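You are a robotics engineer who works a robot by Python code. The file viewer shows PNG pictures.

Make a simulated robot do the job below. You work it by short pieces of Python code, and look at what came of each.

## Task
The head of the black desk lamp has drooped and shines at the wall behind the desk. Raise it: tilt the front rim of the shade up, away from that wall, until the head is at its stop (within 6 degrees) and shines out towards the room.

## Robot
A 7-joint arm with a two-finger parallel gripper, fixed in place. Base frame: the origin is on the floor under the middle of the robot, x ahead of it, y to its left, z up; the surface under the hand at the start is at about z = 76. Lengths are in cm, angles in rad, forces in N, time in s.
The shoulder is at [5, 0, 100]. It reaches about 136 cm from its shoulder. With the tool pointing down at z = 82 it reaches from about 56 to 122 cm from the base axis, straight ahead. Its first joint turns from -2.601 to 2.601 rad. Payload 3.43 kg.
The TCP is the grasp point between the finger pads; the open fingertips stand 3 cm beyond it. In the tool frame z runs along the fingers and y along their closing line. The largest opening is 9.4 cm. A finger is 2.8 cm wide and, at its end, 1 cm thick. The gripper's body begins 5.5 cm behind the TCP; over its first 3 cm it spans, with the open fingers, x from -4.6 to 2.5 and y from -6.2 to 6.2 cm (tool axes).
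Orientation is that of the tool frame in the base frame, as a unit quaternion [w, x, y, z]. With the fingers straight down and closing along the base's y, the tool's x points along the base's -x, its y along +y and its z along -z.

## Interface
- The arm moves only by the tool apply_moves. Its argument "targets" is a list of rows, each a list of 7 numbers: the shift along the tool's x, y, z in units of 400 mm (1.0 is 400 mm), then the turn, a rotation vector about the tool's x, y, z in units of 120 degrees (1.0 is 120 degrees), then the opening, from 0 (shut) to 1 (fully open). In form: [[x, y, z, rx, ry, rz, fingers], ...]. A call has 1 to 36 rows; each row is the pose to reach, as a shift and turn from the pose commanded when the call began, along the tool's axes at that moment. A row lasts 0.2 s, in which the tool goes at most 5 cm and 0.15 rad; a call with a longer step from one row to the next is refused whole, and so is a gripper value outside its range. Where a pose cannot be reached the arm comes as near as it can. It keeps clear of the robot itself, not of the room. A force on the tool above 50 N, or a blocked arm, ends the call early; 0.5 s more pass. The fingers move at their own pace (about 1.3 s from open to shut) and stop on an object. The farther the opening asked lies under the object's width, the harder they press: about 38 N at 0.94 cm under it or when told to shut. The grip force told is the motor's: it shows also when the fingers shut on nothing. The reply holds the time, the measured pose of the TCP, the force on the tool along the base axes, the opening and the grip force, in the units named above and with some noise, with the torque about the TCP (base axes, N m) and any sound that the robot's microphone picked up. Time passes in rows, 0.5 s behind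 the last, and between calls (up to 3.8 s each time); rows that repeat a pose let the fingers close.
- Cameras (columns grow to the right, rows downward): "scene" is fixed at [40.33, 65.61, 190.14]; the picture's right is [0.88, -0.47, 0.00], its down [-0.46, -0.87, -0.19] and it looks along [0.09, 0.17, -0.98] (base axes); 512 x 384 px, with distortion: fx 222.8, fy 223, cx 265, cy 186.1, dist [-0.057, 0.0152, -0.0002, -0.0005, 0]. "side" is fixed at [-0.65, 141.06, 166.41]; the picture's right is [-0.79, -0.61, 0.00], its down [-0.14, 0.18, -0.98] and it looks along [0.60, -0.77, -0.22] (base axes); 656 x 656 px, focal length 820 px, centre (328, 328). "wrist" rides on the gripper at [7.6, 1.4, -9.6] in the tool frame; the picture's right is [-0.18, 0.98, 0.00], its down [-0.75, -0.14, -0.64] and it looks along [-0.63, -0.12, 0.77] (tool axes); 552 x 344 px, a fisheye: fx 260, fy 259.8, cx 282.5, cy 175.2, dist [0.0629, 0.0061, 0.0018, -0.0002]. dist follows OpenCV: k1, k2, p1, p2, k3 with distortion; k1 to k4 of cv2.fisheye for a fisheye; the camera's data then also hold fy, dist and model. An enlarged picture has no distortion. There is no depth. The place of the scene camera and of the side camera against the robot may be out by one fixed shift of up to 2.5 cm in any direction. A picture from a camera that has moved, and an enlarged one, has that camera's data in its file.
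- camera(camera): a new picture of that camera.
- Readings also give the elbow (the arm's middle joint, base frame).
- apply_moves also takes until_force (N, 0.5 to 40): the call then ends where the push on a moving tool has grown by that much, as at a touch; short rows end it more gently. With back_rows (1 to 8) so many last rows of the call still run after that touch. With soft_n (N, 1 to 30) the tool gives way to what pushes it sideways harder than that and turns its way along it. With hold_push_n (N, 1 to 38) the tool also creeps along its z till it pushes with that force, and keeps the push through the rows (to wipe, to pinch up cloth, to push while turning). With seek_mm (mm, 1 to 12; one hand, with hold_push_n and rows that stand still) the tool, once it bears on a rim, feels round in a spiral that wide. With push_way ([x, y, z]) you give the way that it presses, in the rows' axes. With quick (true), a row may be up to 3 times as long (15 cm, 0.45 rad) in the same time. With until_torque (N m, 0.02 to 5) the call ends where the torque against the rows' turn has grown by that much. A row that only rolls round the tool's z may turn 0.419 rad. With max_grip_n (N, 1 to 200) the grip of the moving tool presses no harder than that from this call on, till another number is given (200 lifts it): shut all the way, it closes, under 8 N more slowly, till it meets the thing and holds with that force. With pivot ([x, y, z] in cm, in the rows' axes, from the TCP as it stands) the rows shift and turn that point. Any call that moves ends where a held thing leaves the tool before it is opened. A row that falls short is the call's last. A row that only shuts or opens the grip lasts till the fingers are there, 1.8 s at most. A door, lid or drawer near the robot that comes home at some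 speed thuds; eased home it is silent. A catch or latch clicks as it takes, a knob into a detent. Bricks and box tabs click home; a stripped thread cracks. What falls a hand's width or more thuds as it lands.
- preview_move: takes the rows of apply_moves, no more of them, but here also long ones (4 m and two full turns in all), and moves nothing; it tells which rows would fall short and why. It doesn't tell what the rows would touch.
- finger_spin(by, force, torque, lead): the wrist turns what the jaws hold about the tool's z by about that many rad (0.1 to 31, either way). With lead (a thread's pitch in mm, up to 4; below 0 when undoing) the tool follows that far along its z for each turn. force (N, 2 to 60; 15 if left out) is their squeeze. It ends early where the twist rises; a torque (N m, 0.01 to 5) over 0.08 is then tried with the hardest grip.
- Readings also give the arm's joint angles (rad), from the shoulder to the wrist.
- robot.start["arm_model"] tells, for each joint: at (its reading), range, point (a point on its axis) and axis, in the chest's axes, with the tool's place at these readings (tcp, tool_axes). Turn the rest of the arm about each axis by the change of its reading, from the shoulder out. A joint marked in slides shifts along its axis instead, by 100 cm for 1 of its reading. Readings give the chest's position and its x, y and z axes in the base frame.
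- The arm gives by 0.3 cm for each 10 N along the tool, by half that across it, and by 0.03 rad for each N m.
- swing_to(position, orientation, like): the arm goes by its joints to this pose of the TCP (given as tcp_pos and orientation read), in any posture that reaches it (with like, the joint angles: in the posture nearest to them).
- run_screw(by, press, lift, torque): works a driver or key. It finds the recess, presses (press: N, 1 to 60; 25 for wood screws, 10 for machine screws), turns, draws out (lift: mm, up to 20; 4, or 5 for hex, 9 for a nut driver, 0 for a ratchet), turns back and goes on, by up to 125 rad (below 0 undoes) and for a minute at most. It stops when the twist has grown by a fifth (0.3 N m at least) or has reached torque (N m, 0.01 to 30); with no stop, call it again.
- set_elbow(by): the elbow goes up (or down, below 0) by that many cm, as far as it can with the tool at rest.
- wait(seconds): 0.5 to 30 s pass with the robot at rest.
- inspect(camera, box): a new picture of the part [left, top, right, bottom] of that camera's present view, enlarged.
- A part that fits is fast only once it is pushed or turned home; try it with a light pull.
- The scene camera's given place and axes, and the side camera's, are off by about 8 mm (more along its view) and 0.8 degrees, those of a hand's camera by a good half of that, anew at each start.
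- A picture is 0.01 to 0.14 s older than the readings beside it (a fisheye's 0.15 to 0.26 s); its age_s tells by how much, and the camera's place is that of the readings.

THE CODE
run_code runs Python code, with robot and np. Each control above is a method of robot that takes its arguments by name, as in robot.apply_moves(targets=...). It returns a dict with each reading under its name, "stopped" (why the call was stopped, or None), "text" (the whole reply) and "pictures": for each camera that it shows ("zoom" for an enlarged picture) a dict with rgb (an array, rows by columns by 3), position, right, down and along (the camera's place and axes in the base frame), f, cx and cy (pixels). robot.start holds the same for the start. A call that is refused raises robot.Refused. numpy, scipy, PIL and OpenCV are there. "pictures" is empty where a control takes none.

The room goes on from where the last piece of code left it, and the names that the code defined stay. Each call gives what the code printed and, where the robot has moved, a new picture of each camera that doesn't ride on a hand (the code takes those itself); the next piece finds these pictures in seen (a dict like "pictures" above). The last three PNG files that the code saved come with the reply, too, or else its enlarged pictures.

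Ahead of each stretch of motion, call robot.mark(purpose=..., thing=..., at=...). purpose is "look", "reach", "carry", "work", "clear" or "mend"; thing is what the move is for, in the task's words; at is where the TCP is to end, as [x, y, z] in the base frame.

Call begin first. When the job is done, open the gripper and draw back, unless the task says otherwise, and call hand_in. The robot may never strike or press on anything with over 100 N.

Request:
begin()

```text
The code runs in /workdir/runs/start0.
time: 0.0
tcp_pos: [94.83, 24.75, 113.79]
orientation: [0.0, 0.0, 1.0, 0.001]
ft_force: [-0.5, 0.5, -0.4]
torque: [-0.03, -0.02, 0.01]
width: 9.41
grasp_force: 0.1
joint angles: [-0.269, 1.918, 0.194, 0.298, 0.0, -1.918, 0.269]
elbow: [85.88, 22.15, 130.19]
chest position: [-0.0, 0.03, 99.99]
chest axes: [[1.0, 0.0, 0.0], [0.0, 1.0, 0.0], [0.0, 0.0, 1.0]]
at 0 s; pictures: scene, side
```

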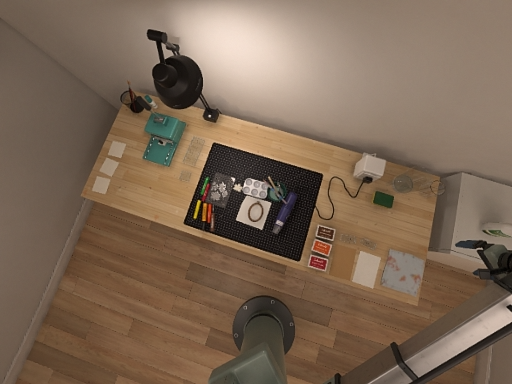

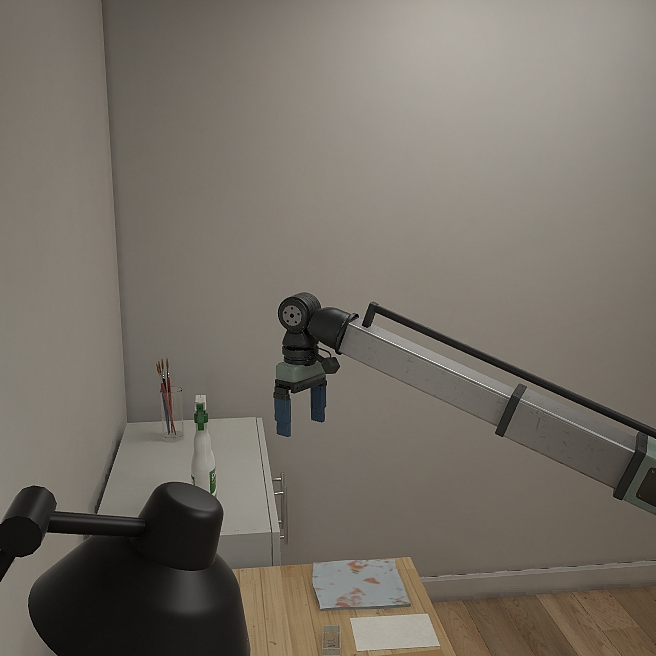

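```python
from PIL import Image
import cv2
print(robot.start['arm_model'])
print({k:v for k,v in robot.start.items() if k not in('pictures','arm_model')})
for k,p in robot.start['pictures'].items(): print(k,{a:b for a,b in p.items() if a!='rgb'})
r=robot.inspect(camera='scene',box=[120,15,240,135]); z1=r['pictures']['zoom']; print({a:b for a,b in z1.items() if a!='rgb'},z1['rgb'].shape)
Image.fromarray(z1['rgb']).save('a.png')
r=robot.inspect(camera='side',box=[0,396,280,656]); z2=r['pictures']['zoom']; print({a:b for a,b in z2.items() if a!='rgb'},z2['rgb'].shape)
Image.fromarray(z2['rgb']).save('b.png')
r=robot.camera(camera='wrist'); w=r['pictures']['wrist']; print({a:b for a,b in w.items() if a!='rgb'})
Image.fromarray(w['rgb']).save('c.png')
```

```text
{'at': [-0.26878, 1.91724, 0.19373, 0.29828, 0.0, -1.91724, 0.26896], 'range': [[-2.56563, 2.56563], [0.66323, 2.40855], [0.0, 0.33161], [0.0, 0.33161], [-2.86234, 2.86234], [-2.00713, 2.00713], [-3.00197, 3.00197]], 'point': [[5.0, 0.0, -13.0], [5.0, 0.0, 0.0], [57.03, 14.33, 19.48], [85.88, 22.29, 30.29], [85.88, 22.29, 30.29], [94.95, 24.78, 33.69], [94.95, 24.78, 27.19]], 'axis': [[0.0, 0.0, -1.0], [0.2656, -0.9641, 0.0], [0.9068, 0.2498, 0.3396], [0.9068, 0.2498, 0.3396], [0.9068, 0.2498, 0.3396], [0.2656, -0.9641, 0.0], [0.0, 0.0, -1.0]], 'slides': [False, False, True, True, False, False, False], 'tcp': [94.95, 24.78, 13.69], 'tool_axes': [[-1.0, 0.0, 0.0], [0.0, 1.0, 0.0], [0.0, 0.0, -1.0]]}
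{'stopped': None, 'text': 'time: 0.0\ntcp_pos: [94.83, 24.75, 113.79]\norientation: [0.0, 0.0, 1.0, 0.001]\nft_force: [-0.5, 0.5, -0.4]\ntorque: [-0.03, -0.02, 0.01]\nwidth: 9.41\ngrasp_force: 0.1\njoint angles: [-0.269, 1.918, 0.194, 0.298, 0.0, -1.918, 0.269]\nelbow: [85.88, 22.15, 130.19]\nchest position: [-0.0, 0.03, 99.99]\nchest axes: [[1.0, 0.0, 0.0], [0.0, 1.0, 0.0], [0.0, 0.0, 1.0]]', 'time': 0.0, 'tcp_pos': [94.83, 24.75, 113.79], 'orientation': [0.0, 0.0, 1.0, 0.001], 'ft_force': [-0.5, 0.5, -0.4], 'torque': [-0.03, -0.02, 0.01], 'width': 9.41, 'grasp_force': 0.1, 'joint angles': [-0.269, 1.918, 0.194, 0.298, 0.0, -1.918, 0.269], 'elbow': [85.88, 22.15, 130.19], 'chest position': [-0.0, 0.03, 99.99], 'chest axes': [[1.0, 0.0, 0.0], [0.0, 1.0, 0.0], [0.0, 0.0, 1.0]]}
scene {'position': array([ 40.33,  65.61, 190.14]), 'right': array([ 0.8839, -0.4677,  0.    ]), 'down': array([-0.4588, -0.8671, -0.194 ]), 'along': array([ 0.0908,  0.1715, -0.981 ]), 'f': 222.8, 'cx': 265.0, 'cy': 186.1, 'fy': 223.0, 'dist': array([-0.057 ,  0.0152, -0.0002, -0.0005,  0.    ]), 'model': 'radial', 'age_s': 0.074}
wrist {'position': array([ 87.4 ,  26.27, 123.33]), 'right': array([1.851e-01, 9.827e-01, 4.000e-04]), 'down': array([ 0.7537, -0.1423,  0.6416]), 'along': array([ 0.6306, -0.1185, -0.767 ]), 'f': 260.0, 'cx': 282.5, 'cy': 175.2, 'fy': 259.8, 'dist': array([ 0.0629,  0.0061,  0.0018, -0.0002]), 'model': 'fisheye', 'age_s': 0.175}
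side {'position': array([ -0.65, 141.06, 166.41]), 'right': array([-0.7896, -0.6136,  0.    ]), 'down': array([-0.1362,  0.1752, -0.9751]), 'along': array([ 0.5983, -0.7699, -0.2219]), 'f': 820.5, 'cx': 328.0, 'cy': 328.0, 'age_s': 0.104}
{'position': array([ 40.33,  65.61, 190.14]), 'right': array([ 0.8839, -0.4677,  0.    ]), 'down': array([-0.4588, -0.8671, -0.194 ]), 'along': array([ 0.0908,  0.1715, -0.981 ]), 'f': 671.5, 'cx': 522.0, 'cy': 538.4, 'age_s': 0.074} (384, 512, 3)
{'position': array([ -0.65, 141.06, 166.41]), 'right': array([-0.7896, -0.6136,  0.    ]), 'down': array([-0.1362,  0.1752, -0.9751]), 'along': array([ 0.5983, -0.7699, -0.2219]), 'f': 1922.4, 'cx': 768.5, 'cy': -112.5, 'age_s': 0.104} (656, 656, 3)
{'position': array([ 87.4 ,  26.27, 123.33]), 'right': array([1.851e-01, 9.827e-01, 4.000e-04]), 'down': array([ 0.7537, -0.1423,  0.6416]), 'along': array([ 0.6306, -0.1185, -0.767 ]), 'f': 260.0, 'cx': 282.5, 'cy': 175.2, 'fy': 259.8, 'dist': array([ 0.0629,  0.0061,  0.0018, -0.0002]), 'model': 'fisheye', 'age_s': 0.175}
at 0 s; pictures: a.png, b.png, c.png
```

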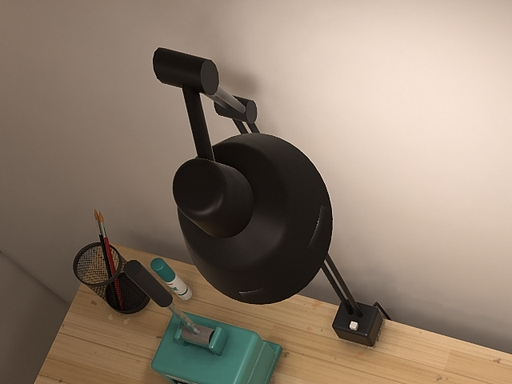

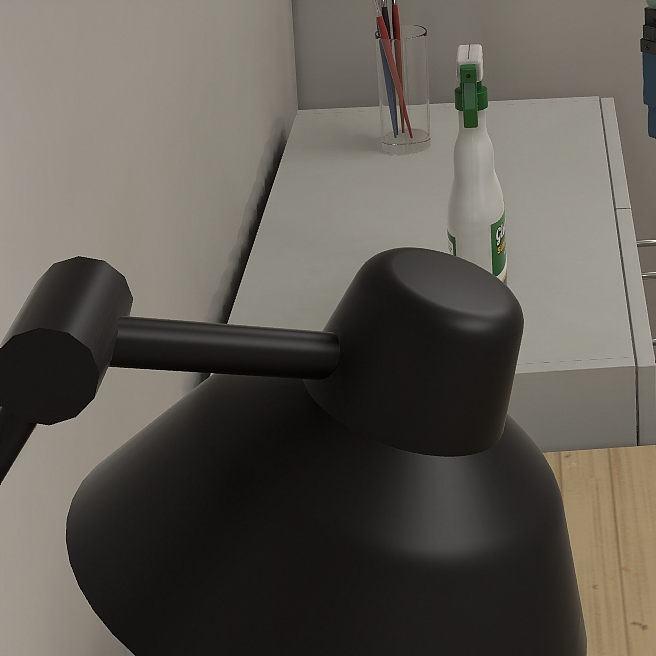

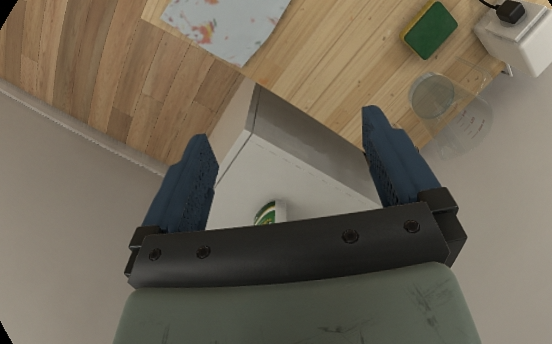

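```python
def meta(p): return {a:b for a,b in p.items() if a!='rgb'}
def ray(p,u,v):
    if 'dist' in p:
        K=np.array([[p['f'],0,p['cx']],[0,p.get('fy',p['f']),p['cy']],[0,0,1]])
        pt=np.array([[[u,v]]],float)
        if p['model']=='fisheye': x,y=cv2.fisheye.undistortPoints(pt,K,np.array(p['dist']))[0,0]
        else: x,y=cv2.undistortPoints(pt,K,np.array(p['dist']))[0,0]
    else: x=(u-p['cx'])/p['f']; y=(v-p['cy'])/p['f']
    d=x*np.array(p['right'])+y*np.array(p['down'])+np.array(p['along'])
    return np.array(p['position'],float),d/np.linalg.norm(d)
def proj(p,X):
    X=np.atleast_2d(X)-p['position']
    c=np.stack([X@p['right'],X@p['down'],X@p['along']],1)
    if 'dist' in p:
        K=np.array([[p['f'],0,p['cx']],[0,p.get('fy',p['f']),p['cy']],[0,0,1]])
        if p['model']=='fisheye':
            r=np.hypot(c[:,0],c[:,1]); th=np.arctan2(r,c[:,2]); k=p['dist']
            td=th*(1+k[0]*th**2+k[1]*th**4+k[2]*th**6+k[3]*th**8)
            return np.stack([K[0,0]*td*c[:,0]/r+K[0,2],K[1,1]*td*c[:,1]/r+K[1,2]],1)
        return cv2.projectPoints(c,np.zeros(3),np.zeros(3),K,np.array(p['dist']))[0][:,0]
    return np.stack([p['f']*c[:,0]/c[:,2]+p['cx'],p['f']*c[:,1]/c[:,2]+p['cy']],1)
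def tri(*rs):
    A=np.zeros((3,3));b=np.zeros(3)
    for o,d in rs:
        M=np.eye(3)-np.outer(d,d);A+=M;b+=M@o
    X=np.linalg.solve(A,b)
    return X.round(2),[round(float(np.linalg.norm(np.cross(X-o,d))),2) for o,d in rs]
def onz(r,z):
    o,d=r; return (o+d*(z-o[2])/d[2]).round(1)
def bright(a,g=0.55,s=2):
    im=Image.fromarray((255*(a/255.)**g).astype(np.uint8)); return im.resize((int(im.width*s),int(im.height*s)),Image.BICUBIC)
print('cap top',tri(ray(z1,199,184),ray(z2,452,287)))
print('hinge',tri(ray(z1,185,70),ray(z2,66,338)))
print('hinge near end',tri(ray(z1,160,63),ray(z2,47,376)))
sc=robot.start['pictures']['scene']
for n,uv in dict(fl=(82,196),fr=(419,305),br=(440,177),bl=(128,92),base=(211,116)).items(): print(n,onz(ray(sc,*uv),76))
z3=robot.inspect(camera='scene',box=[135,22,225,112])['pictures']['zoom']; print(meta(z3),z3['rgb'].shape)
bright(z3['rgb']).save('a.png')
bright(z2['rgb'],s=1.5).save('b.png')
bright(sc['rgb'],g=0.8,s=2.5).save('c.png')
```

```text
cap top (array([ 35.29, 109.1 , 144.99]), [0.43, 0.43])
hinge (array([ 38.49, 118.14, 145.98]), [0.21, 0.21])
hinge near end (array([ 37.02, 119.57, 146.04]), [0.22, 0.22])
fl [-38.1 126.5  76. ]
fr [89.8 -2.  76. ]
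br [137.4  45.5  76. ]
bl [  6.1 172.9  76. ]
base [ 42.8 135.2  76. ]
{'position': array([ 40.33,  65.61, 190.14]), 'right': array([ 0.8839, -0.4677,  0.    ]), 'down': array([-0.4588, -0.8671, -0.194 ]), 'along': array([ 0.0908,  0.1715, -0.981 ]), 'f': 890.0, 'cx': 606.6, 'cy': 681.8, 'age_s': 0.074} (384, 512, 3)
at 0 s; pictures: a.png, b.png, c.png
```

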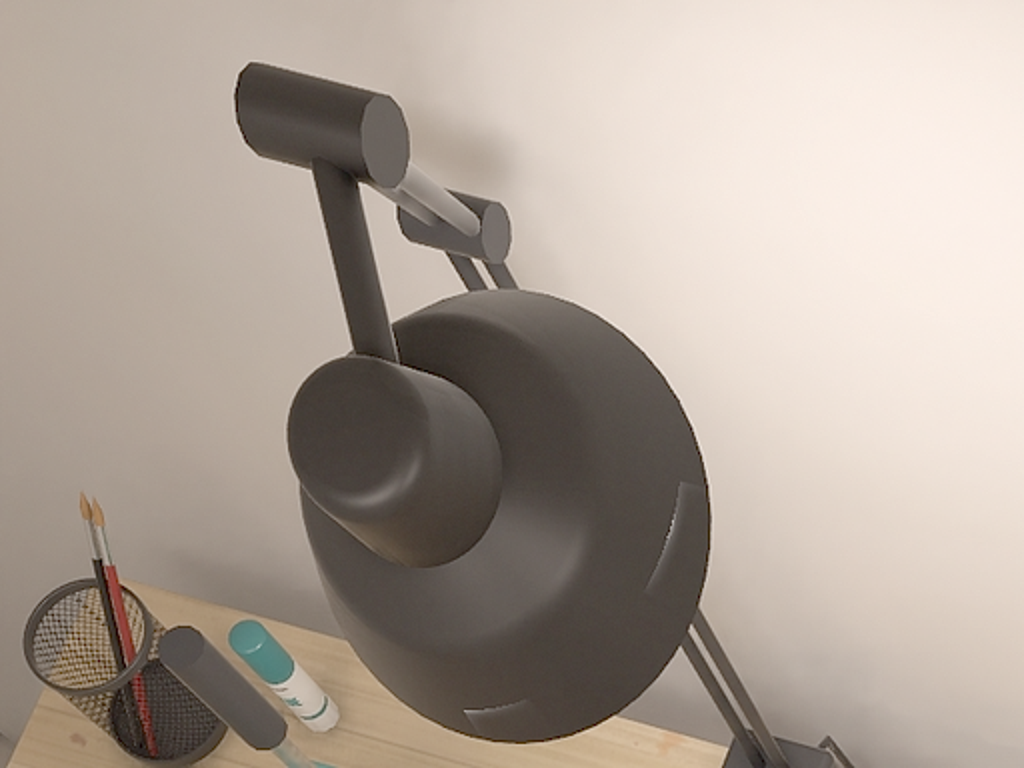

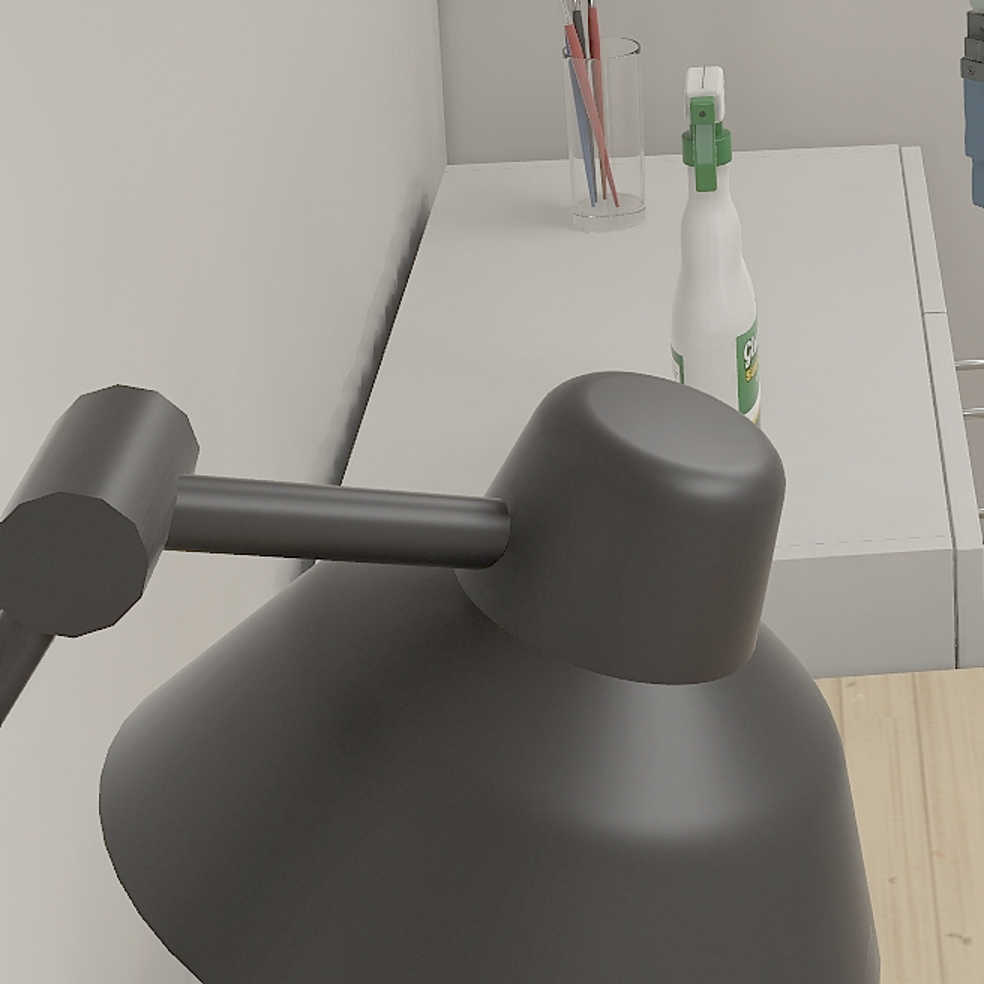

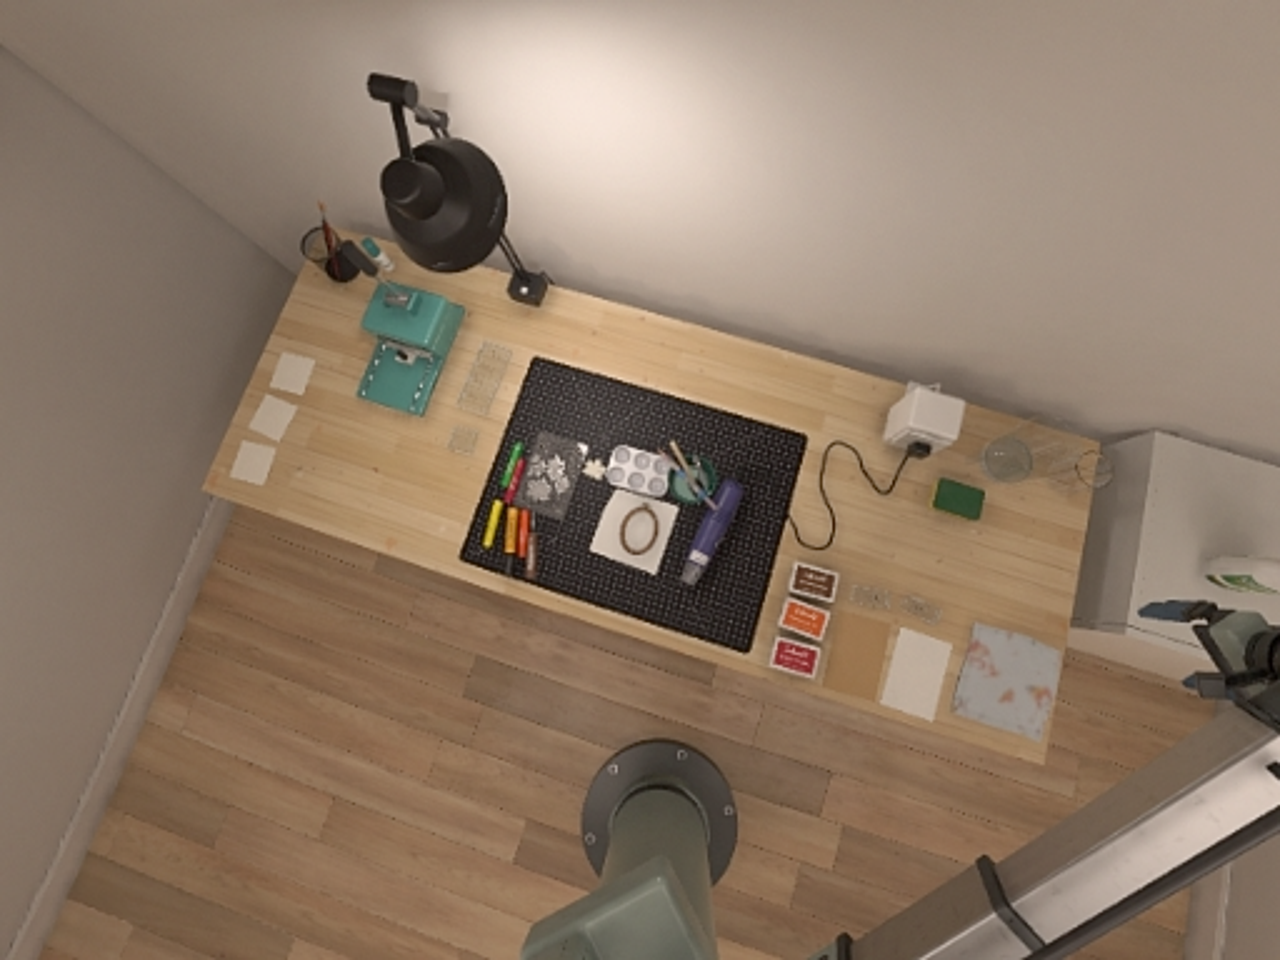

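```python
z4=robot.inspect(camera='scene',box=[135,18,195,63])['pictures']['zoom']; print(meta(z4))
bright(z4['rgb']).save('a.png')
z5=robot.inspect(camera='side',box=[0,470,170,640])['pictures']['zoom']; print(meta(z5))
bright(z5['rgb'],s=1.5).save('b.png')
z6=robot.inspect(camera='scene',box=[175,85,235,130])['pictures']['zoom']; print(meta(z6))
bright(z6['rgb']).save('c.png')
```

```text
{'position': array([ 40.33,  65.61, 190.14]), 'right': array([ 0.8839, -0.4677,  0.    ]), 'down': array([-0.4588, -0.8671, -0.194 ]), 'along': array([ 0.0908,  0.1715, -0.981 ]), 'f': 1731.1, 'cx': 1059.3, 'cy': 1359.6, 'age_s': 0.074}
{'position': array([ -0.65, 141.06, 166.41]), 'right': array([-0.7896, -0.6136,  0.    ]), 'down': array([-0.1362,  0.1752, -0.9751]), 'along': array([ 0.5983, -0.7699, -0.2219]), 'f': 3166.3, 'cx': 1265.7, 'cy': -548.0, 'age_s': 0.104}
{'position': array([ 40.33,  65.61, 190.14]), 'right': array([ 0.8839, -0.4677,  0.    ]), 'down': array([-0.4588, -0.8671, -0.194 ]), 'along': array([ 0.0908,  0.1715, -0.981 ]), 'f': 1831.8, 'cx': 756.9, 'cy': 846.5, 'age_s': 0.074}
at 0 s; pictures: a.png, b.png, c.png
```

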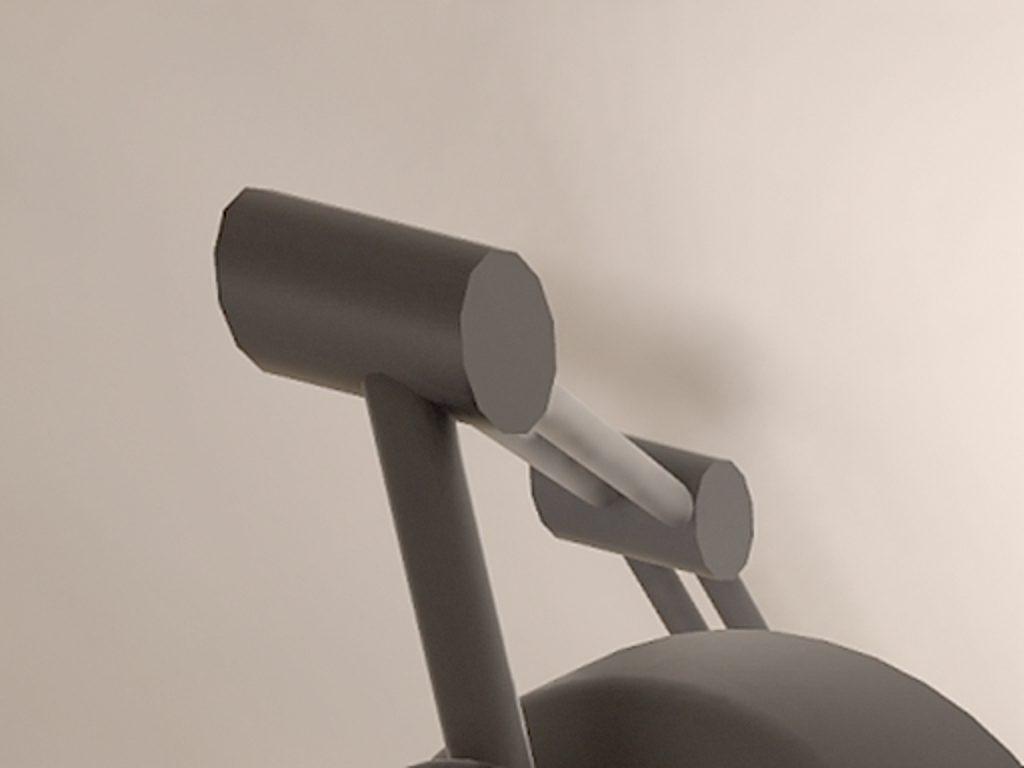

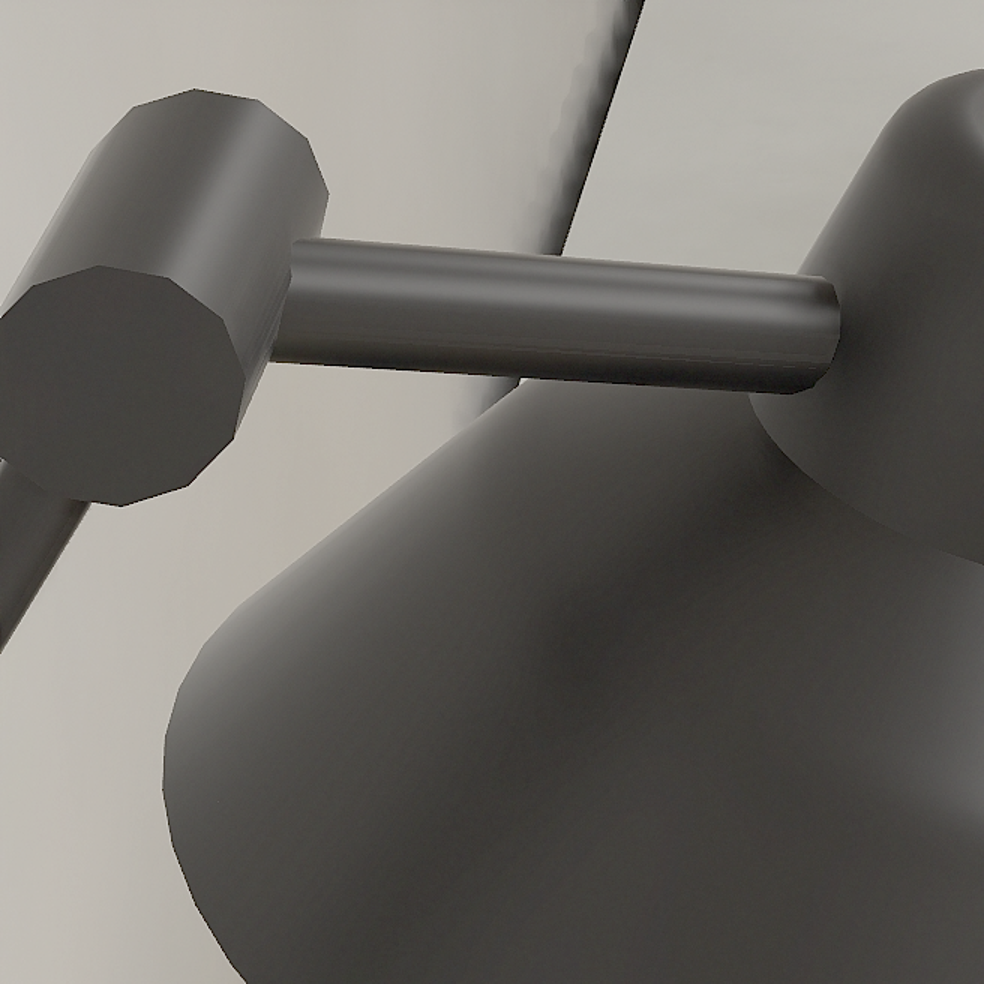

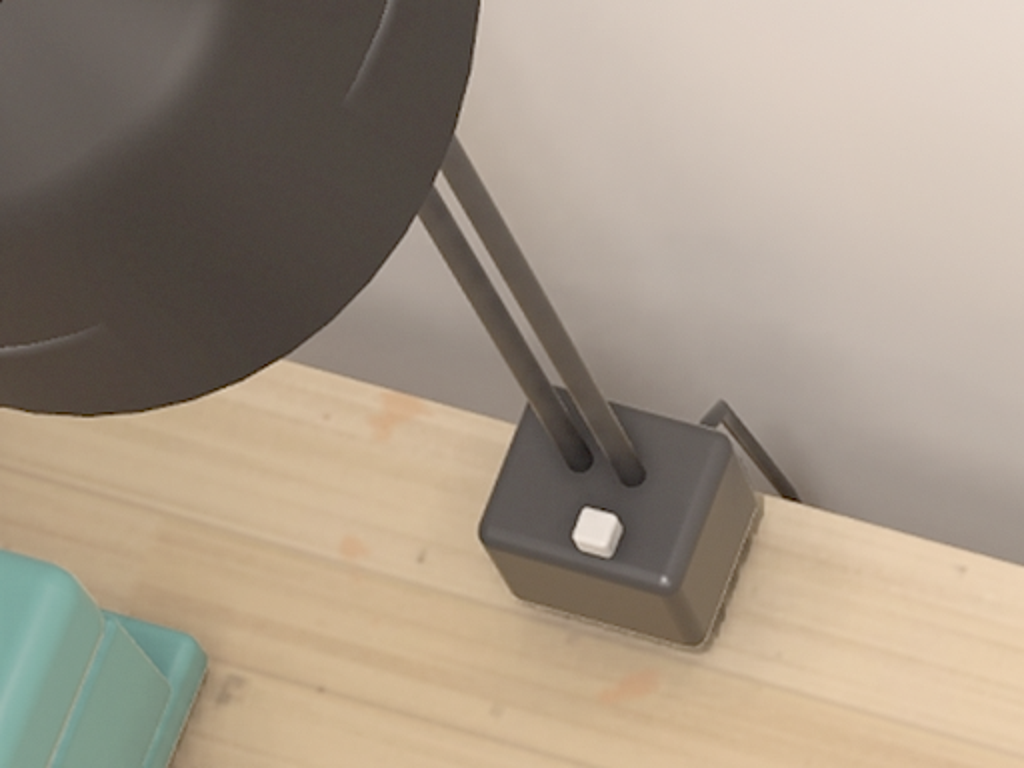

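```python
A,e1=tri(ray(z4,507/2,342/2),ray(z5,205/1.5,200/1.5)); B,e2=tri(ray(z4,266/2,280/2),ray(z5,111/1.5,386/1.5))
print(A,e1,B,e2,(A-B)/np.linalg.norm(A-B),np.linalg.norm(A-B),(A+B)/2)
def plane(p,a,b):
    o,d1=ray(p,*a);_,d2=ray(p,*b);n=np.cross(d1,d2);return n/np.linalg.norm(n),o
n1,o1=plane(z4,(411/2,400/2),(488/2,760/2)); n2,o2=plane(z5,(285/1.5,300/1.5),(815/1.5,335/1.5))
d=np.cross(n1,n2);print('neck dir',d/np.linalg.norm(d))
# silhouettes
def sil(p,th):
    g=cv2.cvtColor(p['rgb'],cv2.COLOR_RGB2GRAY); return g
# hand-picked outline points
S3=np.array([(400,320),(430,304),(470,292),(520,290),(570,303),(620,335),(660,380),(690,435),(708,500),(707,570),(690,630),(655,680),(610,718),(560,738),(510,743),(460,733),(410,708),(370,672),(338,625),(315,565),(302,510)])/2
C3=np.array([(300,482),(288,440),(295,398),(320,369),(350,356),(420,371),(460,388),(490,422),(502,470),(494,515),(470,550),(430,567),(395,561),(350,531)])/2
S2=np.array([(315,563),(240,622),(160,686),(122,725),(102,770),(100,810),(112,860),(140,912),(175,957),(200,982),(762,625),(800,662),(830,710),(845,770),(862,860),(880,960)])/1.5
C2=np.array([(487,493),(520,440),(555,393),(585,375),(620,371),(680,383),(730,406),(770,442),(785,480),(780,530),(765,600)])/1.5
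from scipy.optimize import least_squares
def axis_of(az,tl): return np.array([np.sin(tl)*np.cos(az),np.sin(tl)*np.sin(az),-np.cos(tl)])
def circ(c,a,r,n=90):
    u=np.cross(a,[0.3,0.1,1.]);u/=np.linalg.norm(u);v=np.cross(a,u);t=np.linspace(0,2*np.pi,n,endpoint=False)
    return c+r*(np.outer(np.cos(t),u)+np.outer(np.sin(t),v))
from scipy.spatial import ConvexHull
def hulld(p,P,pts):
    q=proj(p,P);h=ConvexHull(q);return (pts@h.equations[:,:2].T+h.equations[:,2]).max(1)
def parts(x):
    T=x[:3];a=axis_of(x[3],x[4])
    cap=np.vstack([circ(T,a,x[5]-0.5),circ(T+a*0.15,a,x[5]-0.2),circ(T+a*0.6,a,x[5]),circ(T+a*x[6],a,x[7])])
    sh=np.vstack([circ(T+a*x[6],a,x[7]),circ(T+a*x[8],a,x[9]),circ(T+a*x[10],a,x[11])])
    return cap,sh
J2=np.array([(458,580),(490,617),(540,648),(600,672),(670,685),(720,678),(750,658)])/1.5
def res(x):
    cap,sh=parts(x)
    return np.concatenate([hulld(z3,sh,S3),hulld(z3,cap,C3),hulld(z2,sh,S2)*.4,hulld(z2,cap,C2)*.4,hulld(z2,cap,J2)*.4])
x0=np.array([35.3,109.1,145,0.8,0.4,2.5,5,3,9,7,15,9.])
f=least_squares(res,x0,loss='soft_l1'); print(f.x.round(2),np.degrees(f.x[3:5]),np.abs(f.fun).mean(),np.abs(f.fun).max())
# with a free shift of one camera
def res2(x):
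    cap,sh=parts(x); zz=dict(z2); zz['cx']=z2['cx']+x[12]*10; zz['cy']=z2['cy']+x[13]*10
    return np.concatenate([hulld(z3,sh,S3),hulld(z3,cap,C3),hulld(zz,sh,S2)*.4,hulld(zz,cap,C2)*.4,hulld(zz,cap,J2)*.4,x[12:]*.3])
f2=least_squares(res2,np.r_[f.x,0,0],loss='soft_l1'); print(f2.x.round(2),np.degrees(f2.x[3:5]),np.abs(f2.fun).mean(),np.abs(f2.fun).max())
```

```text
[ 39.93 116.71 145.96] [0.17, 0.17] [ 37.15 119.49 145.92] [0.16, 0.16] [ 0.70707019 -0.70707019  0.01017367] 3.9317171820974117 [ 38.54 118.1  145.94]
neck dir [-0.29459485 -0.89720207 -0.32900199]
[ 35.09 109.16 144.98   0.62   0.4    2.28   3.12   2.96   8.13   7.15
  19.45   1.27] [35.67306968 22.86583354] 2.4603353649964514 11.048946770741749
[ 35.3  109.48 144.78   0.69   0.39   2.31   3.27   2.81   8.4    7.16
  22.39   0.22   2.26  -0.69] [39.56490847 22.10442879] 1.2678210759826913 12.056825923068919
at 0 s; pictures: none, as the robot has not moved
```

```python
lo=[30,100,140,0,0,1.5,2,2,4.5,4,8,6,-5,-5]; hi=[40,115,150,1.5,0.8,3.5,6,4,9,7.5,15,10,5,5]
best=None
for L in (9,10,11,12):
  for sh in (6,7):
    x0=np.array([35.3,109.1,145,0.78,0.4,2.3,3.5,2.8,sh,5.5,L,7.3,0,0])
    g=least_squares(res2,x0,loss='soft_l1',bounds=(lo,hi))
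    if best is None or g.cost<best.cost: best=g
f2=best;print(f2.x.round(2),np.degrees(f2.x[3:5]),np.abs(f2.fun).mean(),np.abs(f2.fun).max())
def overlay(p,Ps,s=2,g=0.55):
    im=np.array(bright(p['rgb'],g=g,s=s))
    for P,c in zip(Ps,[(255,0,0),(0,255,0),(0,0,255),(255,255,0),(0,255,255)]*3):
        for q in proj(p,P):
            if np.all(np.abs(q)<5000): cv2.circle(im,(int(q[0]*s),int(q[1]*s)),1,c,-1)
    return Image.fromarray(im)
x=f2.x; zz=dict(z2); zz['cx']=z2['cx']+x[12]*10; zz['cy']=z2['cy']+x[13]*10
overlay(z3,parts(x)).save('a.png'); overlay(zz,parts(x),1.5).save('b.png')
```

```text
[ 35.33 109.46 144.75   0.77   0.39   2.32   3.36   2.78   5.03   5.02
   8.81   7.16   2.36  -0.83] [44.15501936 22.4044393 ] 0.3765218578165156 1.6674328354557701
at 0 s; pictures: a.png, b.png
```

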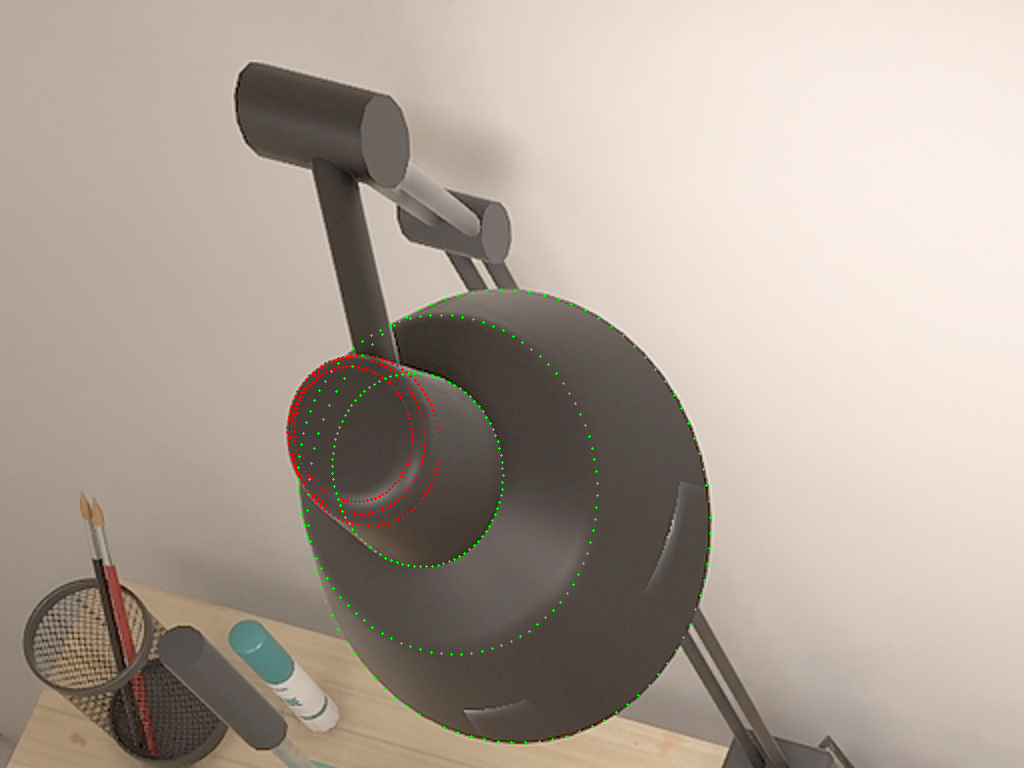

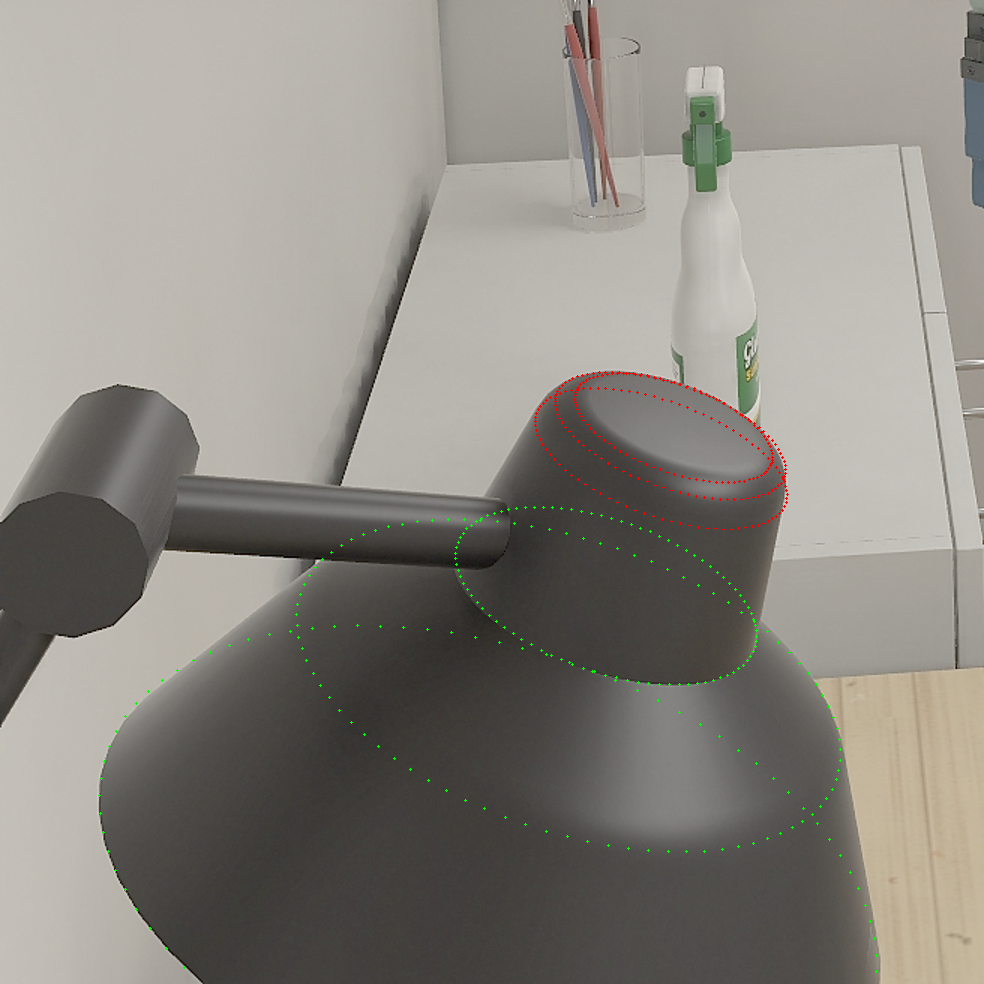

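```python
z7=robot.inspect(camera='side',box=[240,320,370,450])['pictures']['zoom']
z8=robot.inspect(camera='scene',box=[440,228,511,290])['pictures']['zoom']
from scipy.spatial.transform import Rotation as Rot, Slerp
def Rof(r): q=r['orientation']; return Rot.from_quat([q[1],q[2],q[3],q[0]])
def fingers(r):
    w=r['width']/2;P=[]
    for s in(-1,1):
        for xx in np.linspace(-1.4,1.4,8):
            for yy in (w,w+1): P.append([xx,s*yy,3])
        for zz_ in np.linspace(-5.5,3,18):
            for xx in(-1.4,1.4): P.append([xx,s*w,zz_])
    return Rof(r).apply(P)+r['tcp_pos']
overlay(z7,[fingers(robot.start)],1.5).save('a.png'); overlay(z8,[fingers(robot.start)]).save('b.png'); overlay(w,[fingers(robot.start)]).save('c.png')
```

```text
at 0 s; pictures: a.png, b.png, c.png
```

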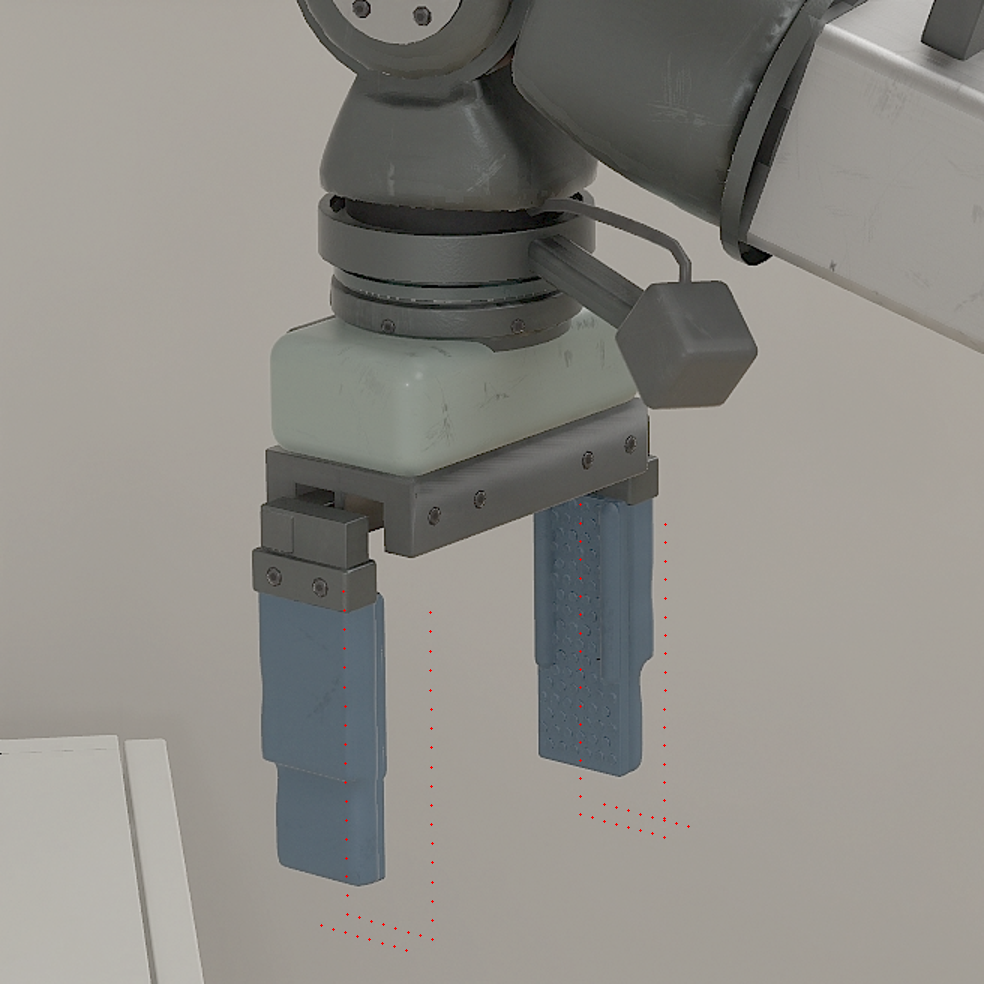

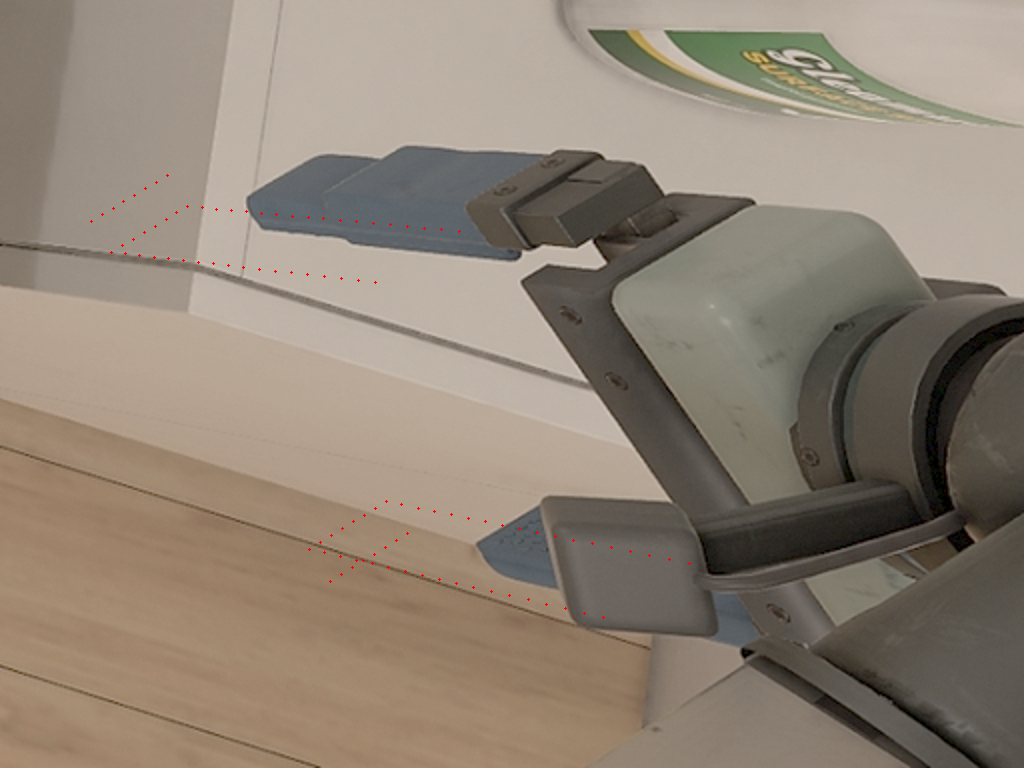

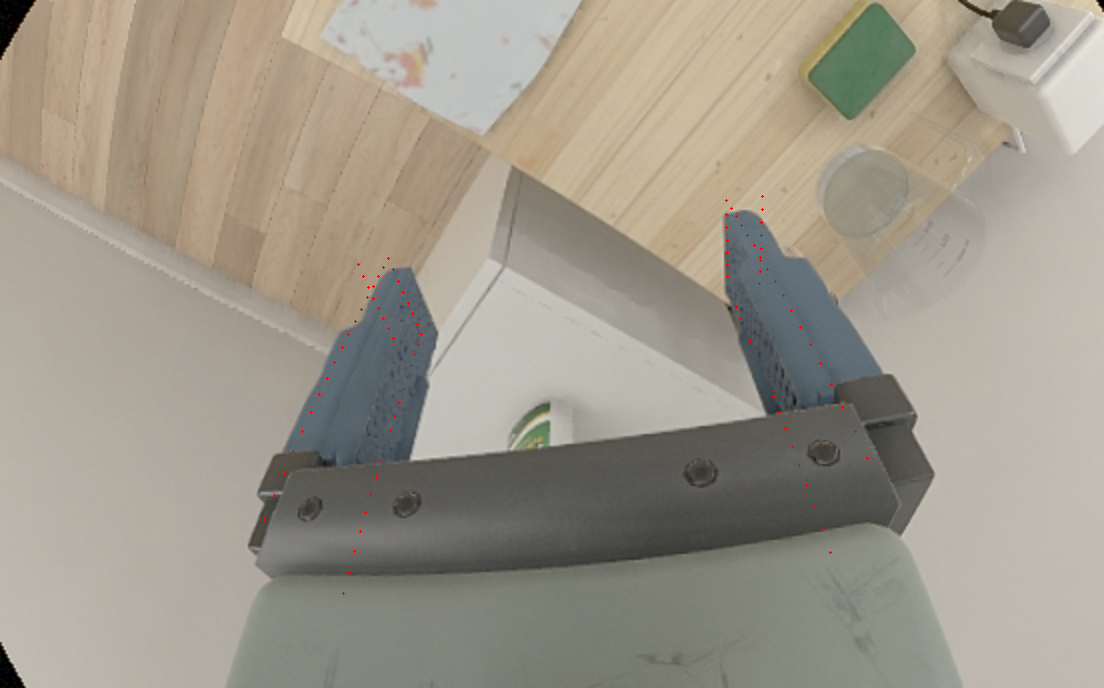

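```python
N=np.array([1,1,0])/2**.5; T=np.array([1,-1,0])/2**.5; U=np.array([0,0,1.])
def ntz(n,t,z): return n*N+t*T+z*U
def tontz(X): X=np.asarray(X); return np.array([X@N,X@T,X@U]).round(2)
def Rp(p):
    p=np.radians(p); z=np.cos(p)*N+np.sin(p)*U; x=np.sin(p)*N-np.cos(p)*U
    return Rot.from_matrix(np.stack([x,np.cross(z,x),z],1))
def rows(P0,R0,poses):
    return [[*(R0.inv().apply(P-P0)/40),*((R0.inv()*R).as_rotvec()/np.radians(120)),float(g)] for P,R,g in poses]
def ease(n,k=5):
    v=np.minimum(1,np.minimum(np.arange(1,n+1),np.arange(n,0,-1))/k); return np.cumsum(v)/v.sum()
P0=np.array(robot.start['tcp_pos']);R0=Rof(robot.start)
P1=ntz(88.8,-53.0,127.1);R1=Rp(15)
sl=Slerp([0,1],Rot.concatenate([R0,R1]))
poses=[(P0+(P1-P0)*s,sl(min(s,1)),max(0,1-s*1.1)) for s in ease(28)]
rw=rows(P0,R0,poses)
pv=robot.preview_move(targets=rw); print(pv['text'])
```

```text
every row is in reach
at 0 s; pictures: scene, side
```

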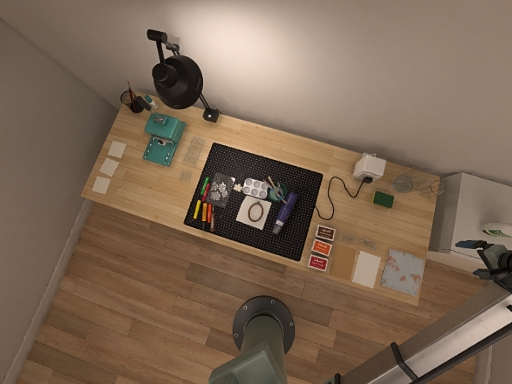

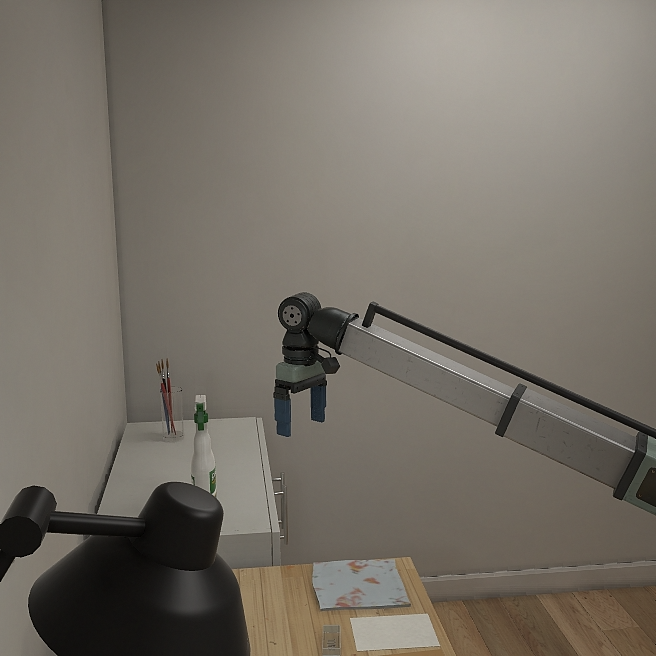

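```python
robot.mark(purpose='reach',thing='front rim of the shade of the black desk lamp',at=[float(v) for v in P1])
r=robot.apply_moves(targets=rw); print(r['text']); r1=r
w1=robot.camera(camera='wrist')['pictures']['wrist']
xs=f2.x.copy(); xs[:3]-=[1.3,0.4,1.4]
overlay(w1,parts(xs),g=0.8).save('a.png')
```

```text
time: 6.1
tcp_pos: [25.39, 100.33, 126.8]
orientation: [0.732, -0.235, 0.564, 0.302]
ft_force: [-0.3, 1.3, 0.3]
torque: [-0.01, 0.01, -0.01]
width: 0.0
grasp_force: 27.4
joint angles: [-1.494, 1.815, 0.157, 0.239, -1.681, -0.688, 1.494]
elbow: [11.11, 77.03, 119.26]
joints allow a turn about the tool's z of: [1.396, -4.363]
chest position: [-0.0, 0.03, 99.99]
chest axes: [[1.0, 0.0, 0.0], [0.0, 1.0, 0.0], [0.0, 0.0, 1.0]]
at 6 s; pictures: scene, side, a.png
```

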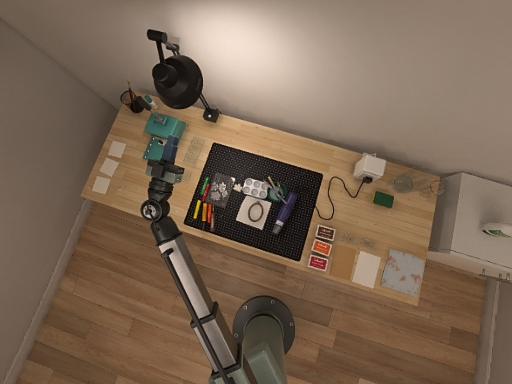

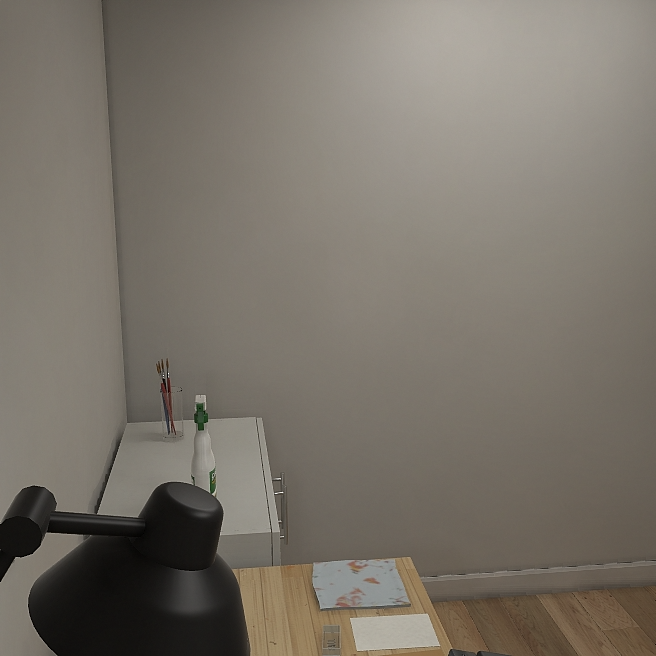

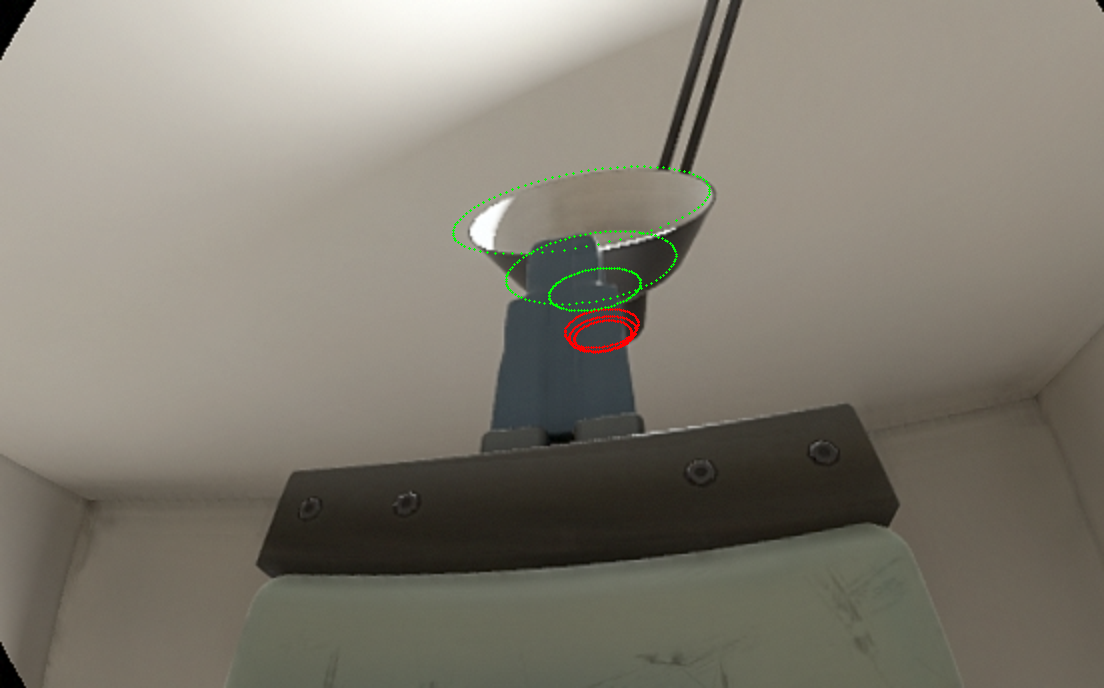

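```python
w2=robot.inspect(camera='wrist',box=[215,70,385,180])['pictures']['zoom']; print(meta(w2))
overlay(w2,parts(xs),g=0.8).save('a.png')
z9=robot.inspect(camera='scene',box=[120,85,230,185])['pictures']['zoom']
overlay(z9,[fingers(r1)],g=0.7).save('b.png')
```

```text
{'position': array([ 19.19,  96.11, 116.99]), 'right': array([-0.7274,  0.6637,  0.1743]), 'down': array([-0.4787, -0.6729,  0.564 ]), 'along': array([0.4916, 0.3269, 0.8072]), 'f': 779.0, 'cx': 215.5, 'cy': 441.0, 'age_s': 0.199}
at 6 s; pictures: a.png, b.png
```

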